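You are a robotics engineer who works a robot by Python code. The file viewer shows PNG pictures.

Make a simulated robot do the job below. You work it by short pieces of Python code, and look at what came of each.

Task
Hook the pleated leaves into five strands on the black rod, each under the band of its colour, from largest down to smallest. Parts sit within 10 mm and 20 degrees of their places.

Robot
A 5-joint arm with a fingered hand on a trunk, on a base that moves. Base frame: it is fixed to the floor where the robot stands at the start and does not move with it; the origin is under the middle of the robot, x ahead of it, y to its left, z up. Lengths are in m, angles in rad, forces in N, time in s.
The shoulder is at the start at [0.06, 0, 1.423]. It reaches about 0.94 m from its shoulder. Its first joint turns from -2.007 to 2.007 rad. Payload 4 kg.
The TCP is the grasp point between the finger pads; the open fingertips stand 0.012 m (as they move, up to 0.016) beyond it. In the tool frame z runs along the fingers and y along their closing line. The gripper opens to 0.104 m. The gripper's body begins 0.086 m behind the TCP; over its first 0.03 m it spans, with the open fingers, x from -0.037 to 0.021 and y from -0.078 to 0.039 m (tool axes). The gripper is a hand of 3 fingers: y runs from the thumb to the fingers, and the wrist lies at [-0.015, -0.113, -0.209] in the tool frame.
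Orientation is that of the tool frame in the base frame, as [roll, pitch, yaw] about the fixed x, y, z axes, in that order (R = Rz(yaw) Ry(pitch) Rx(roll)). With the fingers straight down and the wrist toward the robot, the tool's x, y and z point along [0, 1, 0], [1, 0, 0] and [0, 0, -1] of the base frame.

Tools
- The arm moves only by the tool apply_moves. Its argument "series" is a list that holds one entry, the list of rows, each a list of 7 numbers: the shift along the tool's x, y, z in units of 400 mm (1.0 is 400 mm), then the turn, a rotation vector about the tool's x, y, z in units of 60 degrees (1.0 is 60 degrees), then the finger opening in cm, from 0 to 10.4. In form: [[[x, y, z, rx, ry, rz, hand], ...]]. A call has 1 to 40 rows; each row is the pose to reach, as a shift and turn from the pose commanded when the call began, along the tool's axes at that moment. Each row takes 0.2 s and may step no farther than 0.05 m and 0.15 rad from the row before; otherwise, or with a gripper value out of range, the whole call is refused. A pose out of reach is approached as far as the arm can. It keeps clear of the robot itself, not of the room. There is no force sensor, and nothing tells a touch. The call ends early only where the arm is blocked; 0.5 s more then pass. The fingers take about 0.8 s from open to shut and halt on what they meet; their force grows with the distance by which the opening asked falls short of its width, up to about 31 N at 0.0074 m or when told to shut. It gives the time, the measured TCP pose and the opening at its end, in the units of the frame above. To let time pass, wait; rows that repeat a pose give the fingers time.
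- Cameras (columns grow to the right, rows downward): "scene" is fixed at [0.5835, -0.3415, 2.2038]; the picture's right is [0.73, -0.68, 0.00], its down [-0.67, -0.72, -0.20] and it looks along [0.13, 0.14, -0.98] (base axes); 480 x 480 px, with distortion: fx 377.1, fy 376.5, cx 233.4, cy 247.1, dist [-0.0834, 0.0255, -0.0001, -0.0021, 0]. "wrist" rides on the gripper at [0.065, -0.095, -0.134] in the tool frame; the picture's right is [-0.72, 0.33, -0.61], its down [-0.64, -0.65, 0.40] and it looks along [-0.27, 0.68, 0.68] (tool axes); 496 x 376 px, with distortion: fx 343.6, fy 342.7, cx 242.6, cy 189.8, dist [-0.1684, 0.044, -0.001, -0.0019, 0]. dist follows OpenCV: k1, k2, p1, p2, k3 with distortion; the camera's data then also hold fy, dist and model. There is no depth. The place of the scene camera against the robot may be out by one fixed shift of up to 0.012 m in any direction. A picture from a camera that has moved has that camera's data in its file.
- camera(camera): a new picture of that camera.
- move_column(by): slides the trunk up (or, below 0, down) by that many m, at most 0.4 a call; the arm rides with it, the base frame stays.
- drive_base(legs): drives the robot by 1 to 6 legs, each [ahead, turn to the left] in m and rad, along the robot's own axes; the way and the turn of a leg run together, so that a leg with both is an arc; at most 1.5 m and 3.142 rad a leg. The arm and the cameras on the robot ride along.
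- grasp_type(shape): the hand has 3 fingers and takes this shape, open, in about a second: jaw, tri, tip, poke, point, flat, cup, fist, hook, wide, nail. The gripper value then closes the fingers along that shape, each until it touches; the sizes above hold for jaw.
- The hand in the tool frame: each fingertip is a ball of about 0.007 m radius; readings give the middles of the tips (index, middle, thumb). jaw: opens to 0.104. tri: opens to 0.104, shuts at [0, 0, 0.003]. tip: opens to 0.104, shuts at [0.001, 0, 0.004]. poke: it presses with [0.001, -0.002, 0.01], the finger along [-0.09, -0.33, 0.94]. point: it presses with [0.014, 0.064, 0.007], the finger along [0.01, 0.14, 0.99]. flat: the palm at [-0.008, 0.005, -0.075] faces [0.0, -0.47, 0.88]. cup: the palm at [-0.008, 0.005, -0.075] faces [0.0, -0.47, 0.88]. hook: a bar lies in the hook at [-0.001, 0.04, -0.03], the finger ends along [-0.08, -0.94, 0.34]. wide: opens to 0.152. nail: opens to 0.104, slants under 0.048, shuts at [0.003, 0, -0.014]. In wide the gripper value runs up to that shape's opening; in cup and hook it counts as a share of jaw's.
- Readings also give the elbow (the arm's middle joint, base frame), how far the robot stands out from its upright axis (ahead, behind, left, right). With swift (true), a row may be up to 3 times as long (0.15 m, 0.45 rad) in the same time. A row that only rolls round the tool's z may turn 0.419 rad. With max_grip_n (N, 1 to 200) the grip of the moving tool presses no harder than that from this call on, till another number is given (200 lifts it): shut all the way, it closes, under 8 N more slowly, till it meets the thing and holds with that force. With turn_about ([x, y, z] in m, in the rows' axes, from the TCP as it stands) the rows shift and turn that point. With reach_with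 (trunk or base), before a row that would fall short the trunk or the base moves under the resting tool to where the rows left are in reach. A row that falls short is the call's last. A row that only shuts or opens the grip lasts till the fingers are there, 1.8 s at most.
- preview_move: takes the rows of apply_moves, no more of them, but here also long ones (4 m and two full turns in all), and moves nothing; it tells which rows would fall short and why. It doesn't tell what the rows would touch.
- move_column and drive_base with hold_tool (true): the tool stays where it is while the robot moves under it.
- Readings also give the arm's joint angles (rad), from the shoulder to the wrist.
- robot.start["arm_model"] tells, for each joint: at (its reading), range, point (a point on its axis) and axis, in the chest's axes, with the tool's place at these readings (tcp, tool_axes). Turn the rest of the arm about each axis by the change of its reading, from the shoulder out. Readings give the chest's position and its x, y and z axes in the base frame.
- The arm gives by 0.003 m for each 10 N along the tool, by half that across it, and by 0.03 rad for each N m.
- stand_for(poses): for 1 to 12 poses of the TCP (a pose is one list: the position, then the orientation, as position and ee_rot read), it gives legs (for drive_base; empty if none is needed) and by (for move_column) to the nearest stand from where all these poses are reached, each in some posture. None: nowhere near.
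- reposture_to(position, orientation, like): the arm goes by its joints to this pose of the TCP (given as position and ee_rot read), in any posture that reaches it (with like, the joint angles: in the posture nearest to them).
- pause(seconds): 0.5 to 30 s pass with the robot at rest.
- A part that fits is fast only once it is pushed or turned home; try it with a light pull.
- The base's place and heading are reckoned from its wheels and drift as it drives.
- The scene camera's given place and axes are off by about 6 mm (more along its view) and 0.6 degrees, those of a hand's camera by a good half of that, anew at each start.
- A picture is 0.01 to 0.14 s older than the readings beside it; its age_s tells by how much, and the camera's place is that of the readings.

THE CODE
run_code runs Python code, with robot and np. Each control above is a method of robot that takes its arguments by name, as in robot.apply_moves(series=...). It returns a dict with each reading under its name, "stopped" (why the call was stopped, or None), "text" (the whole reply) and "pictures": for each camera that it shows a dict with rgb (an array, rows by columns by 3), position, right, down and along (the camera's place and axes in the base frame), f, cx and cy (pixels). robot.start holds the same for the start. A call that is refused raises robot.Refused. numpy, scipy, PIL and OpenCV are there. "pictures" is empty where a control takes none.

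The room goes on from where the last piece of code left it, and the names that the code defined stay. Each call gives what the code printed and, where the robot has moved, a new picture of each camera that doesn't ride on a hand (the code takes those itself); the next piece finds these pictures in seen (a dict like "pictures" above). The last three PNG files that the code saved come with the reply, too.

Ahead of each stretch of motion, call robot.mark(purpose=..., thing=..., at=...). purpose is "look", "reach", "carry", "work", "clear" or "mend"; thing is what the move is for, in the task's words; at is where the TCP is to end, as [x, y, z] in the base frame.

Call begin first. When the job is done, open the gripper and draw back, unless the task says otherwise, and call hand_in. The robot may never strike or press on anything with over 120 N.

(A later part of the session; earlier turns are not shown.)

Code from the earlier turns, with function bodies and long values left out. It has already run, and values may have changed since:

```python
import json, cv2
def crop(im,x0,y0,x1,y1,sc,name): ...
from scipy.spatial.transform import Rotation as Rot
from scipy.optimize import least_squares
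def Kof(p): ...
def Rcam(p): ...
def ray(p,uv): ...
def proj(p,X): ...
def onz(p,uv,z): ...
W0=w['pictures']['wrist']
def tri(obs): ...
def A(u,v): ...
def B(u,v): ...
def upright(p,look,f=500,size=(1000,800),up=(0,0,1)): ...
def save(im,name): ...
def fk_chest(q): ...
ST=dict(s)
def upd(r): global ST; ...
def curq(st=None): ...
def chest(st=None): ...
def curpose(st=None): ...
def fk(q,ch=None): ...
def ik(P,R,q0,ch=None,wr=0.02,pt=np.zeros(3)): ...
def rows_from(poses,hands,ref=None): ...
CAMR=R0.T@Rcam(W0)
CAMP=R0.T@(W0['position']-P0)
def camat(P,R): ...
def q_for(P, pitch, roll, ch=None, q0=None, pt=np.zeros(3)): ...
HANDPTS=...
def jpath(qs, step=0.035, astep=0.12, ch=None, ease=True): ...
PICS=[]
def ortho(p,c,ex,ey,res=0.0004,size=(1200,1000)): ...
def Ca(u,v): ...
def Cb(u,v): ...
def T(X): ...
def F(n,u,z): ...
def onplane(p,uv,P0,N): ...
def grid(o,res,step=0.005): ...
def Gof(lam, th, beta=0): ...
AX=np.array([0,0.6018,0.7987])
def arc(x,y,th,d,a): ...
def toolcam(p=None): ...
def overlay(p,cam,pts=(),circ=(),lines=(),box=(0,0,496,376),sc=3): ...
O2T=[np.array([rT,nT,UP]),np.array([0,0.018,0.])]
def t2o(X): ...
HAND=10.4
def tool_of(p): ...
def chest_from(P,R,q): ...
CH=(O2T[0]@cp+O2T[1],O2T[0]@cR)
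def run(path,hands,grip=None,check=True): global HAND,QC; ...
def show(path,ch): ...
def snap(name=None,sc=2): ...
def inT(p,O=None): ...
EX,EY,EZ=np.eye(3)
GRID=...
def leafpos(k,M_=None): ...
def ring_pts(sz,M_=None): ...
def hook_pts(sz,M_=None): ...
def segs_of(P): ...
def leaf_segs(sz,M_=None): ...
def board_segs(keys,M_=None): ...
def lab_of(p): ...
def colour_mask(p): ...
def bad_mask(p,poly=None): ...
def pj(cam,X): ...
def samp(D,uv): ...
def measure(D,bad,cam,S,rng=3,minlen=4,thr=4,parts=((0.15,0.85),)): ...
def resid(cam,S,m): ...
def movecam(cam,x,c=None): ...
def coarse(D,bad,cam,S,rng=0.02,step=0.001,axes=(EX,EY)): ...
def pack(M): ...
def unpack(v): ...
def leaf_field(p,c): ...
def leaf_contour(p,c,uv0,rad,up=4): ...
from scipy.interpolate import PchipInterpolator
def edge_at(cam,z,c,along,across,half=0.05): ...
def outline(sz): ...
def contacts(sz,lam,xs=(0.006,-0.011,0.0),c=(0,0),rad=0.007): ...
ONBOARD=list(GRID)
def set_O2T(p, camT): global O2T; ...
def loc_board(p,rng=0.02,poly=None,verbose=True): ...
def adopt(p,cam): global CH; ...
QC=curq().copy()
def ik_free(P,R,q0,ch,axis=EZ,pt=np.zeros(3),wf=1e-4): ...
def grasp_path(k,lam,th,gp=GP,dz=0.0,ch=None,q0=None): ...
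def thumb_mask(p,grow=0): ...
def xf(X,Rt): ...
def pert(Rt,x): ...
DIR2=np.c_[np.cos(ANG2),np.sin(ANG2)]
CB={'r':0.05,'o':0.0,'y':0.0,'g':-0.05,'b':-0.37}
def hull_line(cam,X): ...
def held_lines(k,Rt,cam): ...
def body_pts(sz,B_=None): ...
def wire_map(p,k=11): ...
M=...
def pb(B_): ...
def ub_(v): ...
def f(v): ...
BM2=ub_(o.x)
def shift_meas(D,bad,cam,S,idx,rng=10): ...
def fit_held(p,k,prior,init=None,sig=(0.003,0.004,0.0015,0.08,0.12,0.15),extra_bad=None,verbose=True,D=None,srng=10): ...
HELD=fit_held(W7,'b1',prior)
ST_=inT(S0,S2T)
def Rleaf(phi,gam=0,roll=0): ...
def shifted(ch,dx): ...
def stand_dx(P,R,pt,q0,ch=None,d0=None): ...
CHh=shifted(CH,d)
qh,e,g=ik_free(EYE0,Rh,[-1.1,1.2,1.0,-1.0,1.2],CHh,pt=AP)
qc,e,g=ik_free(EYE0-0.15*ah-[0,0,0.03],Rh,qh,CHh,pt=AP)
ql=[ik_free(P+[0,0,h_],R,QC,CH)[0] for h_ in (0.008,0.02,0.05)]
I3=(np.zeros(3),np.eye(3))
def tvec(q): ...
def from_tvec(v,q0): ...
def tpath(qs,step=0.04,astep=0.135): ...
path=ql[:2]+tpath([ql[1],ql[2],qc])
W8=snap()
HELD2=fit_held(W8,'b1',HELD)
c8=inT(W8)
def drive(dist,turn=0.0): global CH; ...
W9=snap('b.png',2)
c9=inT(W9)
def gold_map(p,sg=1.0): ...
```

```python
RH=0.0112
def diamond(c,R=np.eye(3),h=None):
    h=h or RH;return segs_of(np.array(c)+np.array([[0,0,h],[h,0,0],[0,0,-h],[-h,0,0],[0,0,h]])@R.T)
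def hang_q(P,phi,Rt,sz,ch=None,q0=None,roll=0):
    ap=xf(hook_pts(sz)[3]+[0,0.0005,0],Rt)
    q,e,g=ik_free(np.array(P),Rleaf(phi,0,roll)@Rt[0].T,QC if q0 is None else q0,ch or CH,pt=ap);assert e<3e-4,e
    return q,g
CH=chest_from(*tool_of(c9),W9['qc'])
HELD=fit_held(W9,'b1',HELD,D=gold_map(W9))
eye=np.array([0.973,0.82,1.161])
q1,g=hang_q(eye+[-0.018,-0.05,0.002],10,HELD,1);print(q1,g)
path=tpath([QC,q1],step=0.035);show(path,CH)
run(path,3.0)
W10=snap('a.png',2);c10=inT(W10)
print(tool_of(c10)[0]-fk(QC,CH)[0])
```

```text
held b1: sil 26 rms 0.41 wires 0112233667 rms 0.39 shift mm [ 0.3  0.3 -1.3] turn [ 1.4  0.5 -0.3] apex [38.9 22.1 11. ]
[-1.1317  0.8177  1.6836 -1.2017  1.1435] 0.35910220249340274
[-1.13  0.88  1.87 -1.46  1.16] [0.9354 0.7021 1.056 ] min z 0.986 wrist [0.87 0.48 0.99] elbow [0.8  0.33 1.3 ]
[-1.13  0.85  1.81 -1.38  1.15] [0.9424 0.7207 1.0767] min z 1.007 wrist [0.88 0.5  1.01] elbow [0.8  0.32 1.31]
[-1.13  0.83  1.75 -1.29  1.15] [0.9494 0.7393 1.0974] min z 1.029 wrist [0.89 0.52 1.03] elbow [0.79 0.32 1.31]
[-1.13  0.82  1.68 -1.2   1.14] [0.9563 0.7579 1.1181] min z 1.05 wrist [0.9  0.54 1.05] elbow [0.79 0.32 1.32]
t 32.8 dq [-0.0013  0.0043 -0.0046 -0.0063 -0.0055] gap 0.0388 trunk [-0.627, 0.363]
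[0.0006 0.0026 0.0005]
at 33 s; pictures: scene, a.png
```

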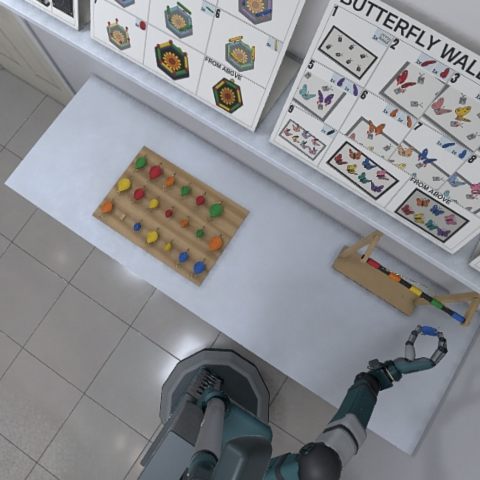

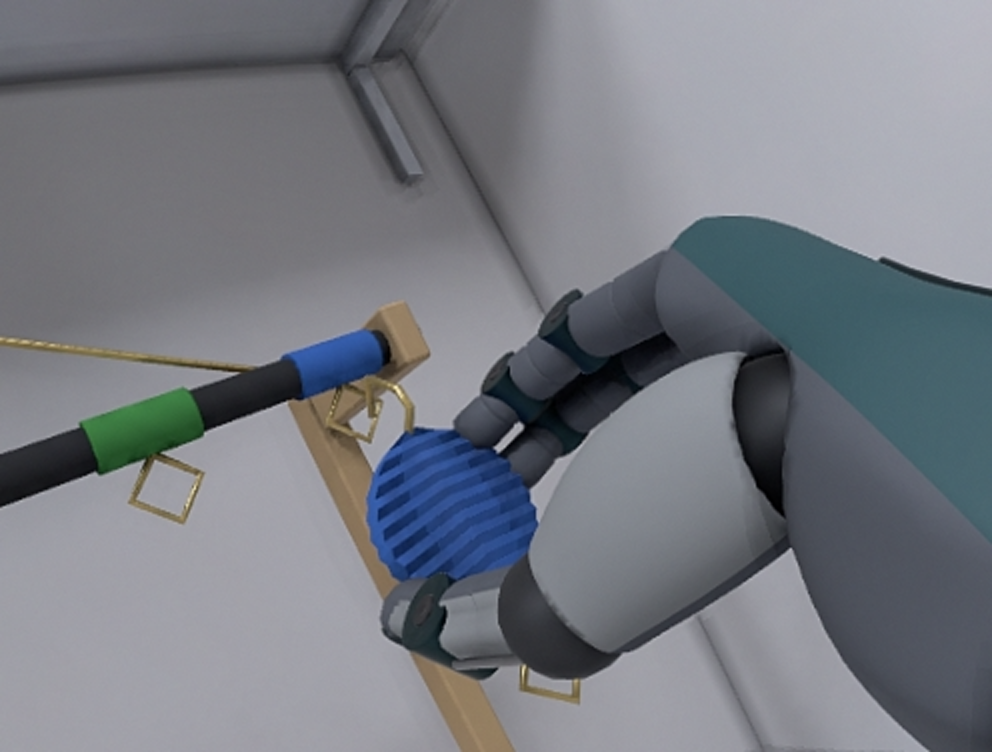

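```python
def line_mask(cam,segs,w):
    m=np.zeros((376,496),np.uint8)
    for a,b in segs: cv2.line(m,tuple((pj(cam,a)*8).round().astype(int).tolist()),tuple((pj(cam,b)*8).round().astype(int).tolist()),1,w,cv2.LINE_8,3)
    return m>0
def hang_bad(p,k=None,Rt=None):
    bad=cv2.dilate(colour_mask(p).astype(np.uint8),np.ones((3,3),np.uint8))>0;bad|=thumb_mask(p,0)
    if k: bad|=line_mask(toolcam(),xf(leaf_segs(int(k[1])),Rt),7)
    bad[:3]=1;bad[-3:]=1;bad[:,:3]=1;bad[:,-3:]=1
    return bad
def ring_meas(p,cam,c,bad,srng=8,R=np.eye(3)):
    S=diamond(c,R);D=gold_map(p);m=shift_meas(D*2,bad,cam,S,[0,1,2,3],srng)
    if len(m)<2: return np.zeros((0,7))
    # centre the template on what was found, then measure the edges
    o=least_squares(lambda x:np.r_[resid(cam,diamond(c+x[0]*cam['right']+x[1]*cam['down'],R),m),x],np.zeros(2),x_scale=1e-3)
    c2=c+o.x[0]*cam['right']+o.x[1]*cam['down']
    return measure(D,bad,cam,diamond(c2,R),3,thr=2.5,parts=((0.12,0.5),(0.5,0.88)))
gE=np.array([0.905,0.82,1.161]);ms=[]
for p,c in ((W9,c9),(W10,c10)):
    bad=hang_bad(p,'b1',HELD)
    ms.append([ring_meas(p,c,e_,bad) for e_ in (gE,eye)]);print([m[:,0] for m in ms[-1]])
for j,e_ in enumerate((gE,eye)):
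    o=least_squares(lambda x:np.concatenate([resid(c,diamond(x[:3],h=x[3]),m[j]) for c,m in zip((c9,c10),ms)]),np.r_[e_,RH],x_scale=1e-3,loss='soft_l1',f_scale=0.5);print(o.x,np.sqrt(np.mean(o.fun**2)))
    for c,m in zip((c9,c10),ms):
        o=least_squares(lambda x:resid(c,diamond(x[:3]),m[j]),e_,x_scale=1e-3,loss='soft_l1',f_scale=0.5);print('  single',o.x,np.sqrt(np.mean(o.fun**2)))
H10=fit_held(W10,'b1',HELD,D=gold_map(W10),extra_bad=line_mask(c10,diamond(eye),5))
print(W9['st']['fingertips'],W10['st']['fingertips'])
crop(W10['rgb'],50,150,230,280,6,'a.png')
```

```text
[array([0., 0., 1., 1., 2., 2., 3., 3.]), array([0., 0., 1., 1., 2., 2., 3., 3.])]
[array([0., 0., 1., 1., 2., 2., 3., 3.]), array([0., 1., 2., 2., 3., 3.])]
[0.9063 0.8232 1.1627 0.0109] 0.22451648519795844
  single [0.9088 0.8318 1.1661] 0.043077857007566486
  single [0.9074 0.8292 1.1635] 0.034408967572712036
[0.9749 0.8247 1.163  0.011 ] 0.2832634190503291
  single [0.9785 0.8311 1.1656] 0.0935372345588839
  single [0.9773 0.8298 1.1636] 0.1290484392882232
held b1: sil 26 rms 0.33 wires 011266 rms 0.24 shift mm [ 0.5 -0.1 -0.4] turn [ 0.1 -0.5  0.2] apex [38.6 22.3 11.3]
[[0.0056, 0.0259, 0.0034], [-0.0116, 0.0252, 0.0035], [-0.0005, -0.03, 0.0023]] [[0.0056, 0.0259, 0.0034], [-0.0116, 0.0252, 0.0035], [-0.0005, -0.03, 0.0023]]
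at 33 s; pictures: a.png
```

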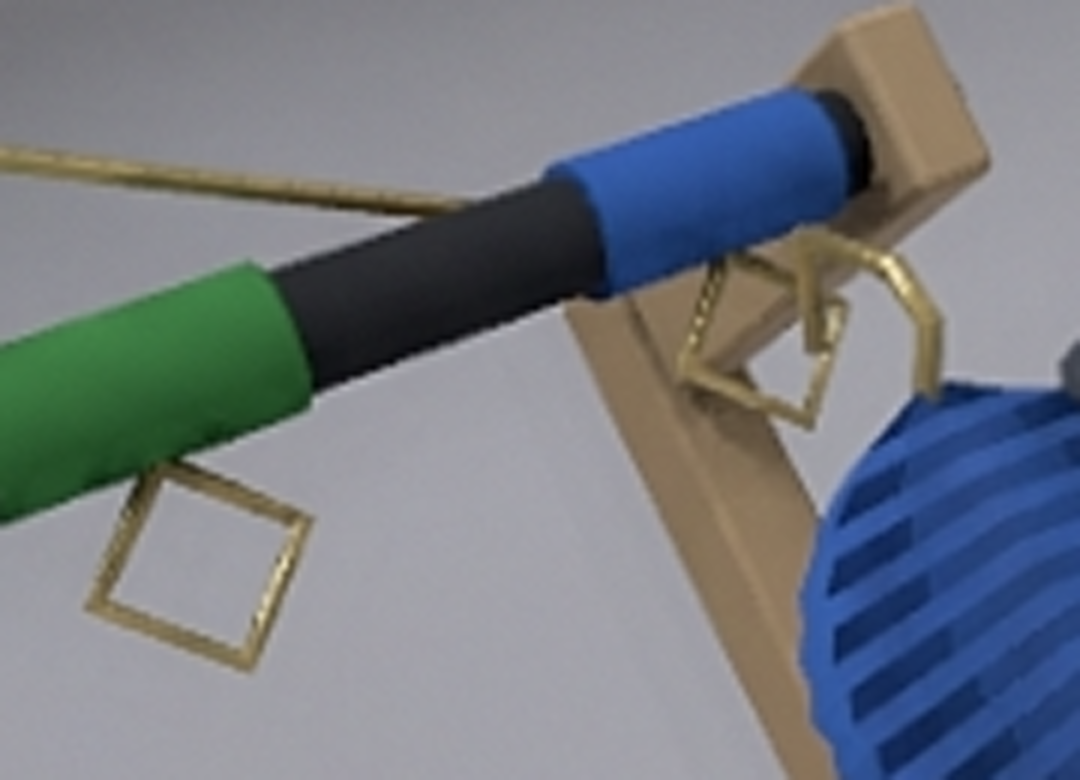

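```python
RH=0.011
def fit_ring(p,cam,c0,bad,sig=(0.01,0.003,0.01),srng=8,others=(),R=np.eye(3)):
    # others: offsets of more rings that are rigid with this one
    offs=[np.zeros(3)]+[np.array(o_) for o_ in others]
    ms=[ring_meas(p,cam,c0+o_,bad,srng,R) for o_ in offs]
    o=least_squares(lambda x:np.concatenate([resid(cam,diamond(x+o_,R),m) for o_,m in zip(offs,ms)]+[0.25*(x-c0)/sig]),c0,x_scale=1e-3,loss='soft_l1',f_scale=0.4)
    print('ring',o.x,'d mm',((o.x-c0)*1000).round(1),[''.join(str(int(i)) for i in m[:,0]) for m in ms],'rms %.2f'%np.sqrt(np.mean(o.fun[:-3]**2)))
    return o.x
SP=0.0686
eye=fit_ring(W10,c10,np.array([0.975,0.825,1.163]),hang_bad(W10,'b1',HELD),others=[[-SP,0,0]])
CH=chest_from(*tool_of(c10),W10['qc'])
q2,g=hang_q(eye+[0,-0.018,0.0055],10,HELD,1);print(g)
run(tpath([QC,q2],step=0.015),3.0)
W11=snap();c11=inT(W11);print(tool_of(c11)[0]-fk(QC,CH)[0])
eye2=fit_ring(W11,c11,eye,hang_bad(W11,'b1',HELD),others=[[-SP,0,0]])
def apexT(cam,Rt,sz): P,R=tool_of(cam);return P+R@xf(hook_pts(sz)[3]+[0,0.0005,0],Rt)
print('apex-eye mm',(apexT(c11,HELD,1)-eye2)*1000)
def viewhook(p,cam,k,Rt,ring,name,box=(130,140,270,260),sc=6,R=np.eye(3)):
    P,Rr=tool_of(cam);L_=[P+s_@Rr.T for s_ in held_lines(k,Rt,toolcam())]+list(diamond(ring,R))
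    save(overlay(p,cam,lines=L_,box=box,sc=sc),name)
viewhook(W11,c11,'b1',HELD,eye2,'a.png')
```

```text
ring [0.9754 0.8261 1.1631] d mm [0.4 1.1 0.1] ['012233', '00112233'] rms 0.11
0.1553720138885823
t 33.9 dq [-0.0011  0.0011  0.0011 -0.0054 -0.0048] gap 0.039 trunk [-0.627, 0.363]
[ 0.0003 -0.0026  0.0004]
ring [0.9756 0.8241 1.1639] d mm [ 0.2 -2.   0.8] ['012233', '00112233'] rms 0.22
apex-eye mm [  0.243  -18.5861   5.1331]
at 34 s; pictures: scene, a.png
```

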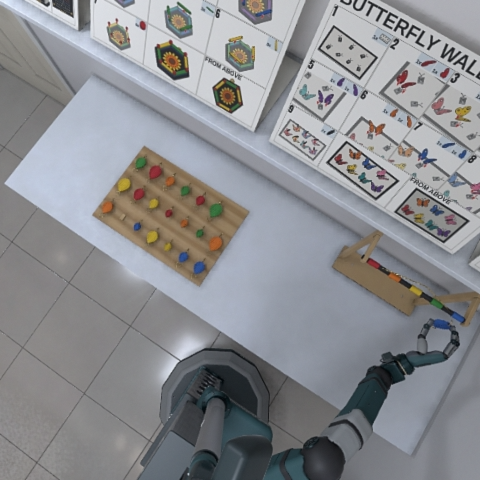

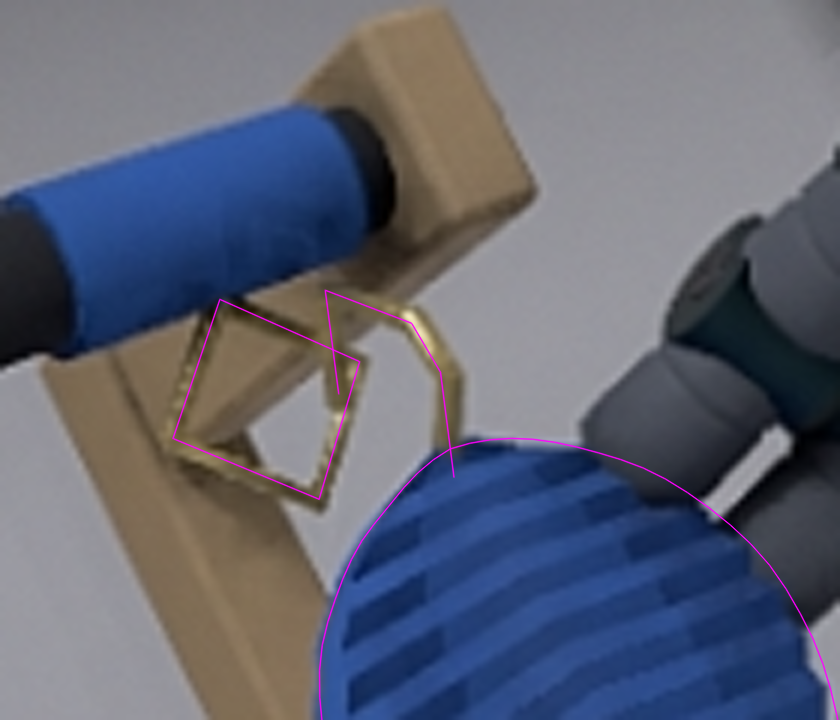

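```python
CH=chest_from(*tool_of(c11),W11['qc']);eye=eye2
ins=[(-0.011,0.0055),(-0.005,0.005),(0.0,0.002),(0.001,-0.002),(0.0005,-0.006)]
path=[hang_q(eye+[0,f_,v_],10,HELD,1)[0] for f_,v_ in ins]
run(path,3.0)
W12=snap();c12=inT(W12)
eye3=fit_ring(W12,c12,eye,hang_bad(W12,'b1',HELD),others=[[-SP,0,0]])
print('apex-eye mm',(apexT(c12,HELD,1)-eye3)*1000)
H12=fit_held(W12,'b1',HELD,D=gold_map(W12),extra_bad=line_mask(c12,diamond(eye3),5),srng=3)
crop(W12['rgb'],130,140,270,260,7,'a.png')
```

```text
t 35.3 dq [-0.0019 -0.0003  0.0022 -0.0016 -0.0048] gap 0.039 trunk [-0.627, 0.363]
ring [0.9767 0.8252 1.1631] d mm [ 1.1  1.1 -0.8] ['001233', '00112233'] rms 0.25
apex-eye mm [-0.5217  0.8371 -5.4658]
held b1: sil 26 rms 0.53 wires 011266 rms 0.20 shift mm [ 0.2  0.2 -0.4] turn [ 2.6 -0.4 -0.4] apex [39.2 22.5  9.2]
at 35 s; pictures: scene, a.png
```

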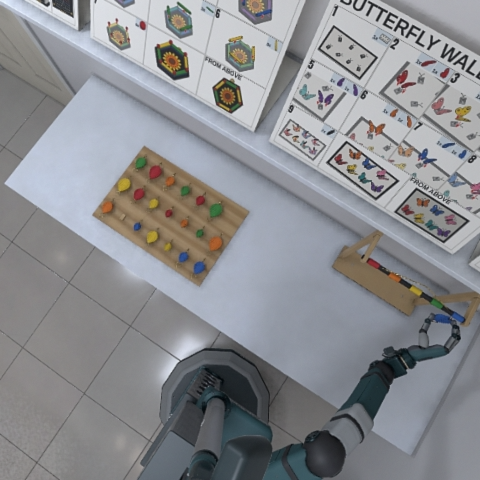

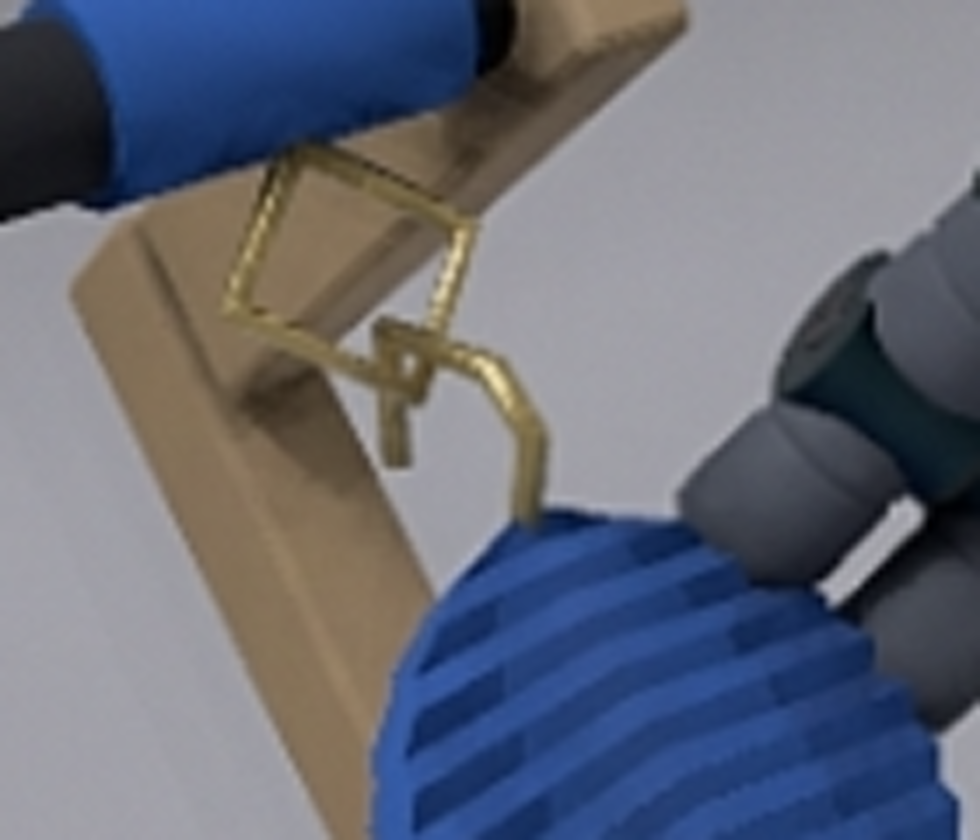

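```python
P,R,_=fk(QC,CH)
back=[ik_free(P-d_*R[:,2],R,QC,CH)[0] for d_ in (0.01,0.03,0.06)]
robot.mark(purpose='clear',thing='largest blue leaf',at=t2o(fk(back[-1],CH)[0]).tolist())
run([QC,QC]+back,[5.0,6.0,6.4,6.6,6.6])
W13=snap('a.png',2)
W13b=snap()
print(np.abs(W13['rgb'].astype(int)-W13b['rgb']).max(),np.abs(W13['rgb'].astype(int)-W13b['rgb']).mean())
```

```text
t 37.6 dq [ 0.0002  0.0007  0.0022 -0.0007 -0.0046] gap 0.0671 trunk [-0.627, 0.363]
31 17.20444763784031
at 38 s; pictures: scene, a.png
```

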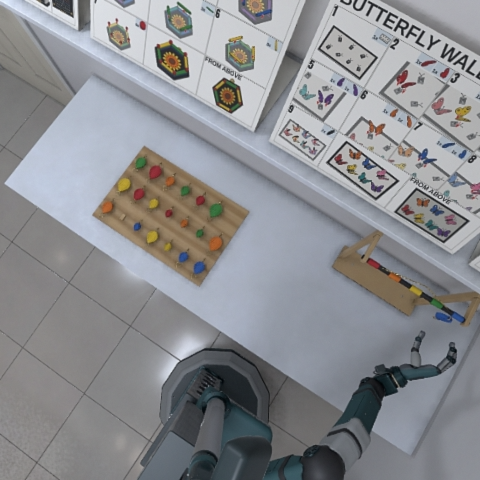

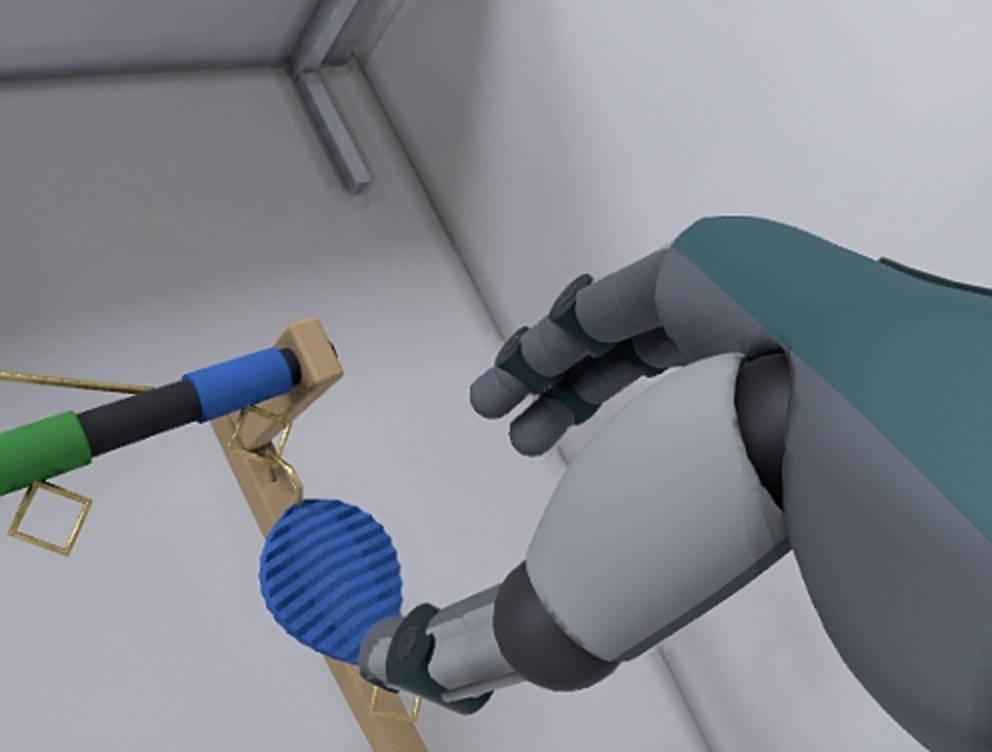

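```python
SEAT=0.003
def link_len(sz): return (M['hl'][sz-1]+M['hook'][3,0]+0.0005, M['hl'][sz-1]+M['ro']+RH)   # centre to apex, centre to ring centre
def hung_pose(ringc,sz,ang=(0,0,0)):
    # ang: tilt, twist, sideways (rad); pivot is the hook's apex
    R=Rot.from_euler('ZYX',[ang[1],ang[2],np.pi/2-ang[0]]).as_matrix();ap=np.array(ringc)+[0,0,-RH+SEAT]
    return R,ap-R@np.array([0,link_len(sz)[0],0])
def fit_hung(p,cam,k,Rt0,sig=(0.001,0.002,0.001,0.1,0.1,0.3),bad=None,srng=8,use_sil=True):
    sz=int(k[1]);bp=body_pts(sz);S0_=leaf_segs(sz);ap=np.array([0,link_len(sz)[0],0]);Rt=Rt0;sig=np.array(sig)
    uv=pj(cam,xf(bp,Rt));tm=thumb_mask(p,2);tm[:3]=1;tm[-3:]=1;tm[:,:3]=1;tm[:,-3:]=1
    C=leaf_contour(p,k[0],uv.mean(0),np.ptp(uv,axis=0).max()*0.5+15) if use_sil else None
    if C is None: ok0=np.zeros(48,bool);h=np.zeros(48)
    else:
        E=C[(C@DIR2.T).argmax(0)].clip(0,[495,375]);h=(C@DIR2.T).max(0)+CB[k[0]];ok0=~tm[E[:,1].round().astype(int),E[:,0].round().astype(int)]
    bad=hang_bad(p) if bad is None else bad;D=gold_map(p);m=np.zeros((0,7))
    def P_(x,Rt):
        R=Rot.from_rotvec(x[3:]).as_matrix()@Rt[0];return R,xf(ap,Rt)+x[:3]-R@ap
    for rng in (0,-1,3,3):
        uv=pj(cam,xf(bp,Rt));Em=uv[(uv@DIR2.T).argmax(0)].clip(0,[495,375]).round().astype(int);ok=ok0&~tm[Em[:,1],Em[:,0]]
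        if rng<0 and sz<4: m=shift_meas(2*D,bad,cam,xf(S0_,Rt),[4,5,6,7],srng)
        elif rng>0: m=measure(D,bad,cam,xf(S0_,Rt),rng,thr=2.5,parts=((0.1,0.5),(0.5,0.9)));m=m[~np.isin(m[:,0],(2,3))]
        def f(x):
            r_=P_(x,Rt)
            return np.r_[0.5*((pj(cam,xf(bp,r_))@DIR2[ok].T).max(0)-h[ok]),resid(cam,xf(S0_,r_),m),0.4*np.r_[xf(ap,r_)-xf(ap,Rt0),Rot.from_matrix(r_[0]@Rt0[0].T).as_rotvec()]/sig]
        o=least_squares(f,np.zeros(6),loss='soft_l1',f_scale=0.6,x_scale=[1e-3]*3+[1e-2]*3);Rt=P_(o.x,Rt)
    e=np.degrees(Rot.from_matrix(Rt[0]).as_euler('ZYX'));n=ok.sum()
    print('hung',k,'sil',n,'wires',''.join(str(int(i)) for i in m[:,0]),'rms %.2f'%np.sqrt(np.mean(o.fun[:-6]**2)),'twist %.1f side %.1f tilt %.1f'%(e[0],e[1],90-e[2]),'apex d',((xf(ap,Rt)-xf(ap,Rt0))*1000).round(1))
    return Rt
c13=inT(W13)
eg=fit_ring(W13,c13,eye3-[SP,0,0],hang_bad(W13))
Rt=fit_hung(W13,c13,'b1',hung_pose(eg+[SP,0,0],1))
print(xf(np.array([0,-link_len(1)[1],0]),Rt))
save(overlay(W13,c13,lines=held_lines('b1',Rt,c13),box=(80,180,240,376),sc=5),'a.png')
print([link_len(i) for i in (1,2,3,4)])
```

```text
ring [0.907  0.8245 1.1622] d mm [-1.1 -0.7 -0.9] ['00112233'] rms 0.04
hung b1 sil 34 wires 001166 rms 0.21 twist -3.7 side -0.8 tilt -2.2 apex d [-0.2 -1.5  1.9]
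[0.977  0.8263 1.0664]
[(np.float64(0.050176783357479215), np.float64(0.03949180140873161)), (np.float64(0.04538774681853951), np.float64(0.03470276486979191)), (np.float64(0.04055808950726822), np.float64(0.029873107558520625)), (np.float64(0.03735929894241182), np.float64(0.026674316993664224))]
at 38 s; pictures: a.png
```

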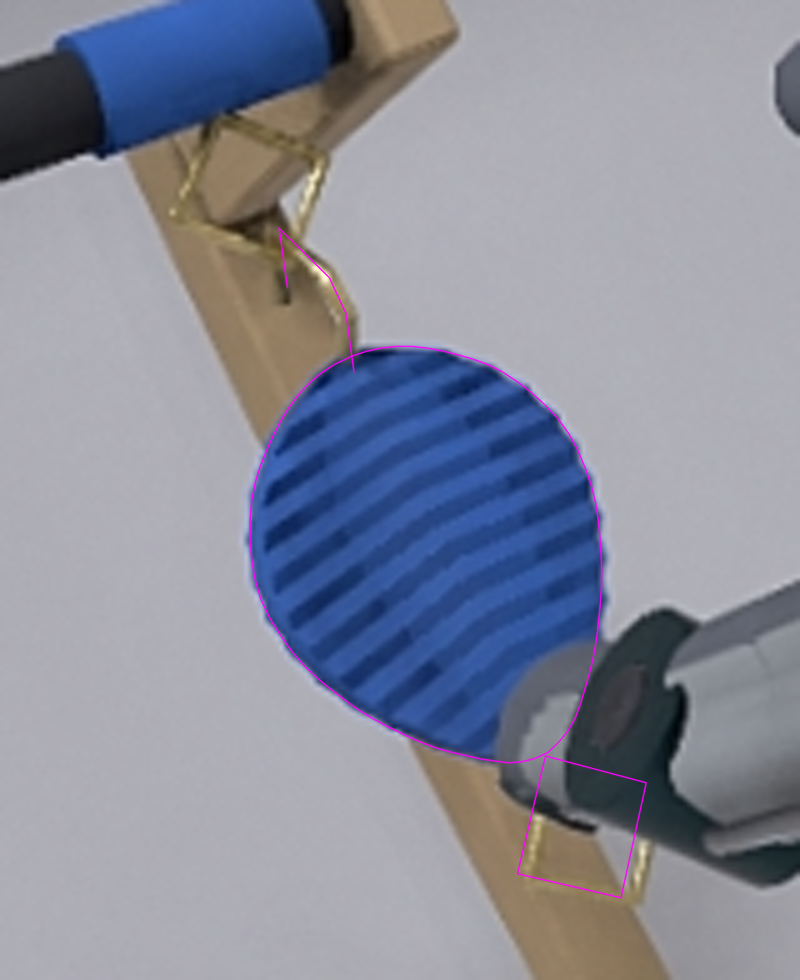

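```python
EYEX={c:0.992-i*SP for i,c in enumerate('bgyor')};EY_=0.826;EZ_=1.163
def ring_nom(c,level):
    z=EZ_
    for sz in range(1,level+1): z-=RH-SEAT+sum(link_len(sz))
    return np.array([EYEX[c],EY_,z])
def shift_world(d):
    global CH,O2T
    CH=(CH[0]+d,CH[1]);O2T=[O2T[0],O2T[1]+d]
CH=chest_from(*tool_of(c13),W13['qc']);shift_world((ring_nom('g',0)-eg)*[1,1,0]);print(CH[0])
Y0=0.078
def heading(ch=None): ch=ch or CH;return np.arctan2(ch[1][1,0],ch[1][0,0])
def drive(dist):
    global CH,O2T
    h=heading();Y=CH[0][1];sY,sh=0.008,0.012
    a=-((Y+dist*h-Y0)*dist/2/sY**2+h/sh**2)/((dist/2/sY)**2+1/sh**2)
    a=float(np.clip(a,-0.03,0.03)) if abs(a)>0.004 else 0.0
    x0=CH[0][0];Yp=Y+dist*(h+a/2);assert Yp<0.098,Yp
    r=upd(robot.drive_base(legs=[[float(dist),a]]))
    if r['stopped']: print('STOPPED',r['text'])
    cp,cR=chest();CH=(O2T[0]@cp+O2T[1],O2T[0]@cR)
    odo=CH[0][0]-x0
    if not r['stopped']: shift_world(np.array([odo*0.012,0,0]))
    print('t',r['clock'],'drive %.3f turn %.3f odo %.3f'%(dist,a,odo),'chest',CH[0],'heading %.2f'%np.degrees(heading()))
    return r
GRASP={0:(55,12),1:(55,12),2:(48,16)}
GP=np.array([-0.003,-0.001,0.004])
NAME={'r':'red','o':'orange','y':'yellow','g':'green','b':'blue'};SZN={1:'largest',2:'second largest',3:'third largest',4:'smallest'}
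def thing(k): return '%s %s leaf'%(SZN[int(k[1])],NAME[k[0]])
def opening(k): return {1:7.0,2:6.3,3:5.6,4:5.0}[int(k[1])]
def flat_ch(x): return (np.array([x,Y0,CH[0][2]]),np.eye(3))
def plan_pick(k,lamth=None):
    lam,th=lamth or GRASP[GRID[k][1]];G=Gof(lam,th);ch=flat_ch(0.0)
    d,Wr=stand_dx(leafpos(k),G,GP,None,ch);ch=flat_ch(d)
    qg,e,dl=ik_free(leafpos(k),G,[-0.9,1.1,1.2,0,0.3],ch,pt=GP);assert e<3e-4,(e,Wr)
    qp,e,_=ik_free(leafpos(k)-0.115*(G@AX),G,qg,ch,pt=GP)
    return d,qp,qg
def go_pick(k,pre=(),prehand=()):
    x,qp,qg=plan_pick(k)
    robot.mark(purpose='reach',thing=thing(k),at=t2o(leafpos(k)).tolist())
    start=pre[-1] if len(pre) else QC
    P,R,_=fk(start,CH);qv=ik_free(P+[-0.02,-0.05,max(0,0.93-P[2])*0.5],R,start,CH)[0]
    vv=tvec(qv);vv[3:]=0.8*tvec(start)[3:]+0.2*tvec(qp)[3:];qv=from_tvec(vv,qv)
    path=tpath([start,qv,qp])
    zmin=min((fk(q,CH)[0]+HANDPTS@fk(q,CH)[1].T)[:,2].min() for q in path);assert zmin>0.815,zmin
    h0=prehand[-1] if len(pre) else HAND
    run(list(pre)+path,list(prehand)+np.linspace(h0,opening(k),len(path)+1)[1:].tolist())
    drive(x-CH[0][0])
    p=snap();c=loc_board(p,rng=0.025);adopt(p,c);print('chest',CH[0],'heading %.2f'%np.degrees(heading()))
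    save(overlay(p,c,lines=list(board_segs(ONBOARD)),sc=2),'a.png')
    return p
p=go_pick('b2')
```

```text
[0.6366 0.0708 1.1125]
t 40.3 dq [ 0.0004  0.0009  0.0058 -0.0142  0.0005] gap 0.0652 trunk [-0.627, 0.363]
t 44.7 drive -0.820 turn -0.010 odo -0.804 chest [-0.1765  0.075   1.114 ] heading -0.99
loc: q 5.4 n 29 rms 0.27 d [-0.015   0.0024 -0.0001] [ 0.08 -0.12  0.54]
chest [-0.1868  0.0744  1.1046] heading -0.47
Traceback (most recent call last):
  File "code35", line 52, in <module>
    p=go_pick('b2')
  File "code35", line 50, in go_pick
    save(overlay(p,c,lines=list(board_segs(ONBOARD)),sc=2),'a.png')
         ~~~~~~~^^^^^^^^^^^^^^^^^^^^^^^^^^^^^^^^^^^^^^^^^^
  File "code12", line 20, in overlay
    for a,b in zip(uv[:-1],uv[1:]): cv2.line(o,tp(a),tp(b),(255,0,255),1,cv2.LINE_AA,3)
                                    ~~~~~~~~^^^^^^^^^^^^^^^^^^^^^^^^^^^^^^^^^^^^^^^^^^^
cv2.error: OpenCV(4.12.0) :-1: error: (-5:Bad argument) in function 'line'
> Overload resolution failed:
>  - Can't parse 'pt2'. Sequence item with index 0 has a wrong type
>  - Can't parse 'pt2'. Sequence item with index 0 has a wrong type
at 45 s; pictures: scene
```

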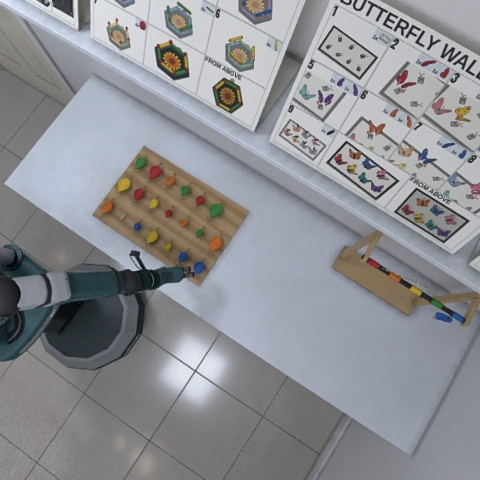

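```python
def overlay(p,cam,pts=(),circ=(),lines=(),box=(0,0,496,376),sc=3):
    x0,y0,x1,y1=box
    o=cv2.resize(p['rgb'][y0:y1,x0:x1],None,fx=sc,fy=sc,interpolation=cv2.INTER_CUBIC)
    tp=lambda uv:(int(np.clip(round(((uv[0]-x0+.5)*sc-.5)*8),-1e6,1e6)),int(np.clip(round(((uv[1]-y0+.5)*sc-.5)*8),-1e6,1e6)))
    for X in pts: cv2.circle(o,tp(pj(cam,X)),16,(255,0,0),-1,cv2.LINE_AA,3)
    for X,rad in circ:
        d=(np.array(X)-cam['position'])@cam['along'];cv2.circle(o,tp(pj(cam,X)),int(rad/d*cam['f']*sc*8),(255,255,0),1,cv2.LINE_AA,3)
    for Ls in lines:
        uv=pj(cam,Ls)
        if uv.min()<-50 or uv.max()>600: continue
        for a,b in zip(uv[:-1],uv[1:]): cv2.line(o,tp(a),tp(b),(255,0,255),1,cv2.LINE_AA,3)
    return o
BIAS=np.array([0.0,0.001,0.002,-0.006,-0.004])
def adopt(p,cam,far=True):
    global CH
    set_O2T(p,cam);CH=chest_from(*tool_of(cam),curq(p['st'])-BIAS if far else p['qc'])
def descend(k,lamth=None,dz=0.0):
    lam,th=lamth or GRASP[GRID[k][1]]
    qs,lam=grasp_path(k,lam,th,gp=GP,dz=dz);print('lam %.1f'%lam,'elbow %.2f'%qs[-1][2])
    path=tpath([QC,qs[0],qs[1]],step=0.03)+qs[2:]
    run(path,opening(k))
    p=snap();c=loc_board(p,rng=0.004)
    P,R=tool_of(c);err=P+R@GP-leafpos(k);print('grasp error mm',(err*1000).round(1))
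    return p,c,err
p=PICS[-1];c=dict(p,**p['camT']);adopt(p,c);print(CH[0],np.degrees(heading()))
o1=overlay(p,c,lines=list(board_segs(ONBOARD)),sc=1.5)
p,c,err=descend('b2')
P,R=tool_of(c);tips=P+np.array(ST['fingertips'])@R.T;print(tips-leafpos('b2'))
o2=overlay(p,c,circ=[(t,0.007) for t in tips],lines=list(board_segs(ONBOARD)),sc=1.5)
save(np.hstack([o1,o2]),'a.png')
```

```text
[-0.185   0.0741  1.1083] -0.2478191296566103
lam 55.0 elbow 1.67
t 46.4 dq [ 0.      0.0014 -0.0002 -0.0096  0.0023] gap 0.0652 trunk [-0.627, 0.363]
loc: q 1.9 n 19 rms 0.39 d [ 0.0002  0.0007 -0.0002] [ 0.27 -0.1   0.14]
grasp error mm [0.5 1.6 0.5]
[[ 0.0287  0.0314  0.0019]
 [ 0.038   0.0182 -0.0012]
 [-0.0322 -0.019   0.0018]]
at 46 s; pictures: scene, a.png
```

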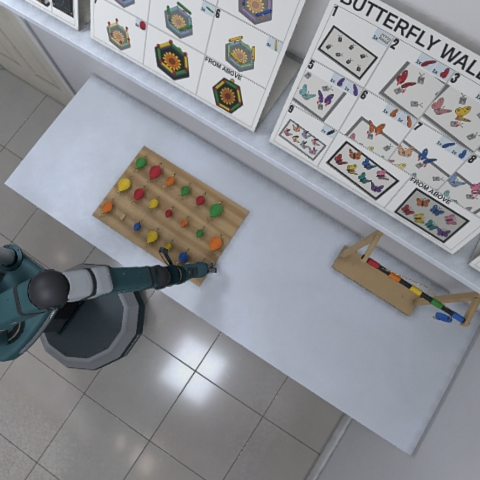

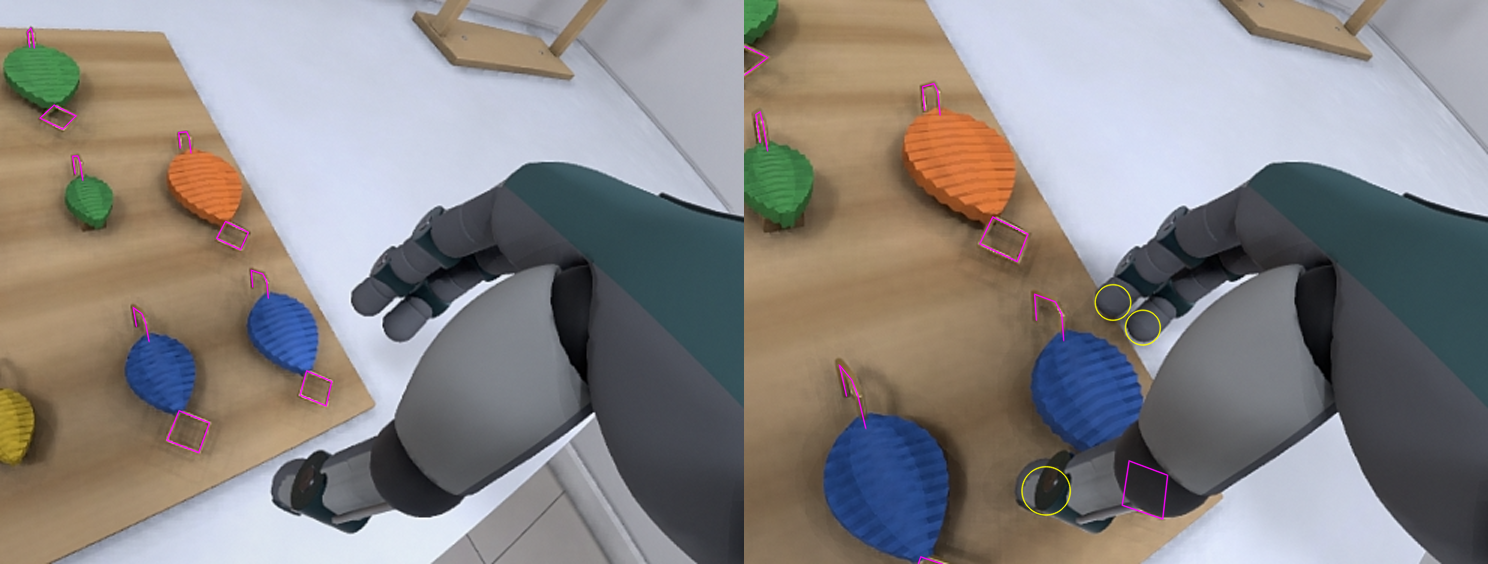

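```python
def close_on(k,p,c):
    global HELD,PRIOR
    adopt(p,c,far=False);P,R=tool_of(c);PRIOR=(R.T,R.T@(leafpos(k)-P))
    r=run([QC],[1.5],grip=6)
    p2=snap();HELD=fit_held(p2,k,PRIOR)
    print('tips in leaf frame',((np.array(ST['fingertips'])-HELD[1])@HELD[0]*1000).round(1).tolist())
    turn=np.degrees(Rot.from_matrix(PRIOR[0].T@HELD[0]).as_rotvec())
    good=abs(turn[0])<12 and abs(turn[1])<14 and abs(turn[2])<15 and r['finger_gap']>1.3*BM2['W'][int(k[1])-1]
    return p2,good
def lowest(q,ch): P,R,pts=fk(q,ch);return (P+HANDPTS@R.T)[:,2].min(),pts[3][2]
def plan_hang(k,Rt):
    sz=int(k[1]);ring=ring_nom(k[0],sz-1);ap=xf(hook_pts(sz)[3],Rt)
    for phi in range(8,50,2):
        Rh=Rleaf(phi)@Rt[0].T;d,Wr=stand_dx(ring,Rh,ap,None,flat_ch(0.0));ch=flat_ch(d)
        q,e,g=ik_free(ring+[0,0,-0.007],Rh,[-1.1,1.2,1.0,-1.0,1.2],ch,pt=ap);lo,wz=lowest(q,ch)
        if e<1e-4 and lo>0.812 and wz>0.868: break
    a=Rh@AX;ah=a*[1,1,0]/np.linalg.norm(a[:2])
    qc,e,g=ik_free(ring-0.11*ah+[0,0,max(0,0.85-lo,0.90-wz)],Rh,q,ch,pt=ap)
    print('phi',phi,'stand %.3f'%d,'W %.3f'%Wr,'lowest %.3f wrist %.3f'%(lo,wz),'q',q.round(2))
    return phi,d,qc
def carry(k):
    global PHI,HELD
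    ONBOARD.remove(k);PHI,x,qc=plan_hang(k,HELD)
    P,R,_=fk(QC,CH);ql=[ik_free(P+[0,0,h_],R,QC,CH)[0] for h_ in (0.008,0.02,0.05)]
    path=ql[:2]+tpath([ql[1],ql[2],qc]);assert min(lowest(q,CH)[0] for q in path[3:])>0.825
    robot.mark(purpose='carry',thing=thing(k),at=t2o(ring_nom(k[0],int(k[1])-1)-[0,0,0.04]).tolist())
    run(path,1.5)
    p=snap();H=fit_held(p,k,HELD,D=gold_map(p),srng=6)
    drive(x-CH[0][0]);HELD=H
    return snap()
p2,good=close_on('b2',p,c)
o1=overlay(p2,toolcam(),lines=held_lines('b2',HELD,toolcam()),box=(140,160,320,376),sc=3)
save(o1,'a.png')
if good:
    pA=carry('b2');cA=inT(pA)
    save(overlay(pA,cA,lines=list(diamond(ring_nom('b',1)))+list(diamond(ring_nom('b',0)))+list(diamond(ring_nom('g',0))),sc=2),'b.png')
```

```text
t 47.7 dq [ 0.      0.0004  0.0018 -0.0096  0.0023] gap 0.0322 trunk [-0.627, 0.363]
held b2: sil 25 rms 0.28 wires 011366 rms 0.15 shift mm [ 0.9  0.6 -0.5] turn [-3.2 -5.1 -2.3] apex [29.9 26.  15.2]
tips in leaf frame [[13.9, 22.1, 2.8], [22.7, 8.0, -1.6], [-21.5, -12.4, 3.9]]
phi 8 stand 0.706 W 0.555 lowest 0.919 wrist 0.919 q [-1.22  1.2   1.37 -1.44  1.08]
t 51.2 dq [ 0.0013  0.0077 -0.0042 -0.0145 -0.0006] gap 0.0307 trunk [-0.627, 0.363]
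held b2: sil 25 rms 0.35 wires 011223366 rms 0.26 shift mm [-1.6 -1.3  1.2] turn [4.8 3.9 4.5] apex [33.1 21.  11.1]
t 55.7 drive 0.891 turn 0.009 odo 0.876 chest [0.7021 0.0693 1.1134] heading 0.02
at 56 s; pictures: scene, a.png, b.png
```

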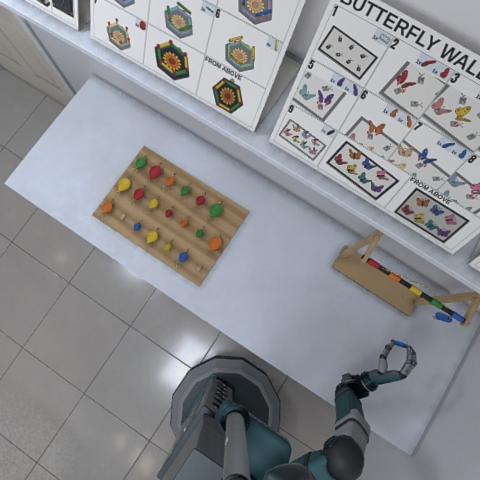

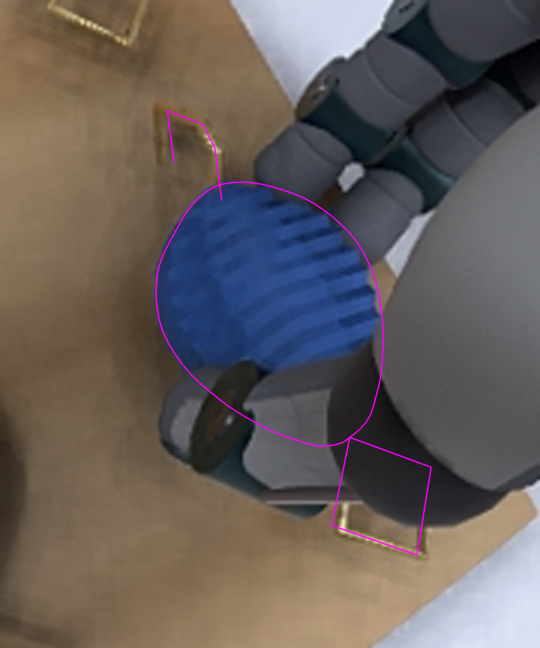

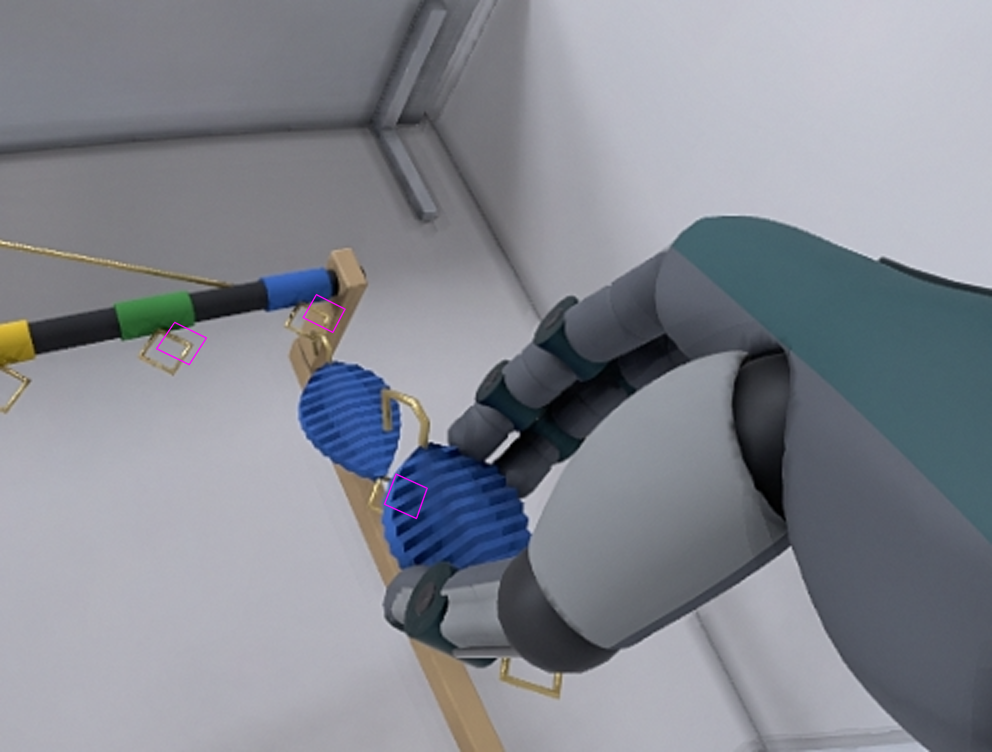

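```python
DQ=[]
_run=run
def run(path,hands,grip=None,check=True):
    global BIAS
    r=_run(path,hands,grip,check);DQ.append(curq()-QC);BIAS=np.mean(DQ[-5:],0);return r
BIAS=np.array([0.0005,0.003,0.0,-0.012,0.001]);DQ=[BIAS.copy()]*3
HUNG={'b':1,'g':0,'y':0,'o':0,'r':0}
def held_mask(k,Rt,grow=3):
    m=np.zeros((376,496),np.uint8);uv=pj(toolcam(),xf(body_pts(int(k[1])),Rt));cv2.fillConvexPoly(m,cv2.convexHull(uv.round().astype(np.int32)),1)
    return cv2.dilate(m,np.ones((2*grow+1,)*2,np.uint8))>0
def loc_stand(p,k=None,Rt=None,rng=0.025,sigY=0.008):
    cam=inT(p);bad=hang_bad(p,k,Rt)|(held_mask(k,Rt) if k else False);D=gold_map(p)
    rings=[ring_nom(c_,l) for c_ in 'bgyor' for l in range(min(HUNG[c_],3)+1)]
    wt=[1.0 if l==0 else 0.4 for c_ in 'bgyor' for l in range(min(HUNG[c_],3)+1)]
    vis=[i for i,r_ in enumerate(rings) if (pj(cam,r_)>-5).all() and (pj(cam,r_)<[500,380]).all()]
    S=np.concatenate([diamond(rings[i]) for i in vis])
    sh,qv=coarse(D*1.5,bad,cam,S,rng,0.001,(EX,EZ))
    # the height is known well: trade it for depth along the line of sight
    v=np.mean([rings[i] for i in vis],0)-cam['position']
    ms=[ring_meas(p,cam,rings[i]+sh,bad,5) for i in vis]
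    def f(x): return np.concatenate([wt[i]*resid(cam,diamond(rings[i]+x),m) for i,m in zip(vis,ms)]+[0.3*x/[0.02,sigY,0.002]])
    o=least_squares(f,sh,x_scale=1e-3,loss='soft_l1',f_scale=0.4)
    print('stand: coarse',(sh*1000).round(),'fit mm',(o.x*1000).round(1),[len(m) for m in ms],'rms %.2f'%np.sqrt(np.mean(o.fun[:-3]**2)))
    return movecam(cam,np.r_[-o.x,0,0,0])
def adopt_s(p,cam,far=True):
    global CH,O2T
    O2T=[O2T[0],O2T[1]+(cam['position']-inT(p)['position'])*[1,1,0]]
    CH=chest_from(*tool_of(cam),curq(p['st'])-BIAS if far else p['qc'])
k='b2'
cA=loc_stand(pA,k,HELD);adopt_s(pA,cA);print(CH[0])
ring=ring_nom('b',1)
q1,g=hang_q(ring+[0,-0.025,0.004],PHI,HELD,2);print('twist',g)
run(tpath([QC,q1],step=0.03),1.5)
pC=snap();cC=camat(*fk(QC,CH));cC['rgb']=pC['rgb'];print('reading - plan',(inT(pC)['position']-cC['position'])*1000)
r2=fit_ring(pC,cC,ring,hang_bad(pC,k,HELD),sig=(0.005,0.003,0.003))
print('apex-ring mm',(apexT(cC,HELD,2)-r2)*1000)
viewhook(pC,cC,k,HELD,r2,'a.png',box=(100,100,280,270),sc=5)
```

```text
stand: coarse [-8. -0. -2.] fit mm [-6.6  6.6  1.4] [8, 0, 8, 3] rms 0.15
[0.7088 0.0629 1.1058]
twist 4.965634182099156
t 57.1 dq [-0.0009  0.0005  0.0035 -0.0124 -0.0008] gap 0.0327 trunk [-0.627, 0.363]
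Traceback (most recent call last):
  File "code38", line 35, in <module>
    pC=snap();cC=camat(*fk(QC,CH));cC['rgb']=pC['rgb'];print('reading - plan',(inT(pC)['position']-cC['position'])*1000)
                 ~~~~~^^^^^^^^^^^^
TypeError: camat() takes 2 positional arguments but 3 were given
at 57 s; pictures: scene
```

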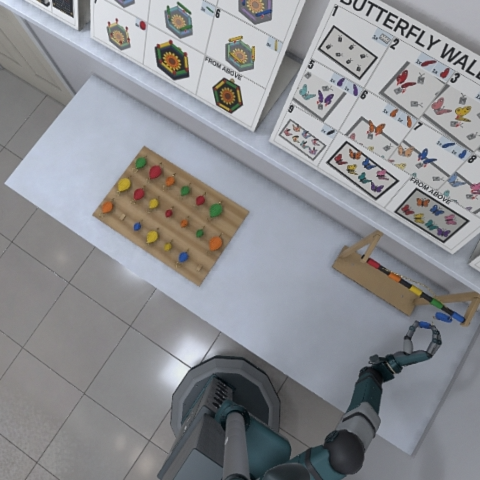

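```python
def plancam():
    P,R,_=fk(QC,CH);C=R@CAMR
    return dict(f=W0['f'],fy=W0['fy'],cx=W0['cx'],cy=W0['cy'],dist=W0['dist'],position=P+R@CAMP,right=C[:,0],down=C[:,1],along=C[:,2])
pC=snap();cC=plancam();print('reading - plan',(inT(pC)['position']-cC['position'])*1000)
r2=fit_ring(pC,cC,ring,hang_bad(pC,k,HELD),sig=(0.005,0.003,0.003))
print('apex-ring mm',(apexT(cC,HELD,2)-r2)*1000)
viewhook(pC,cC,k,HELD,r2,'a.png',box=(100,100,280,270),sc=5)
```

```text
reading - plan [-0.7115 -1.6005  1.7482]
ring [0.9965 0.8271 1.0662] d mm [4.5 1.1 0.9] ['0112233'] rms 0.14
apex-ring mm [ -4.5007 -26.1328   3.1089]
at 57 s; pictures: a.png
```

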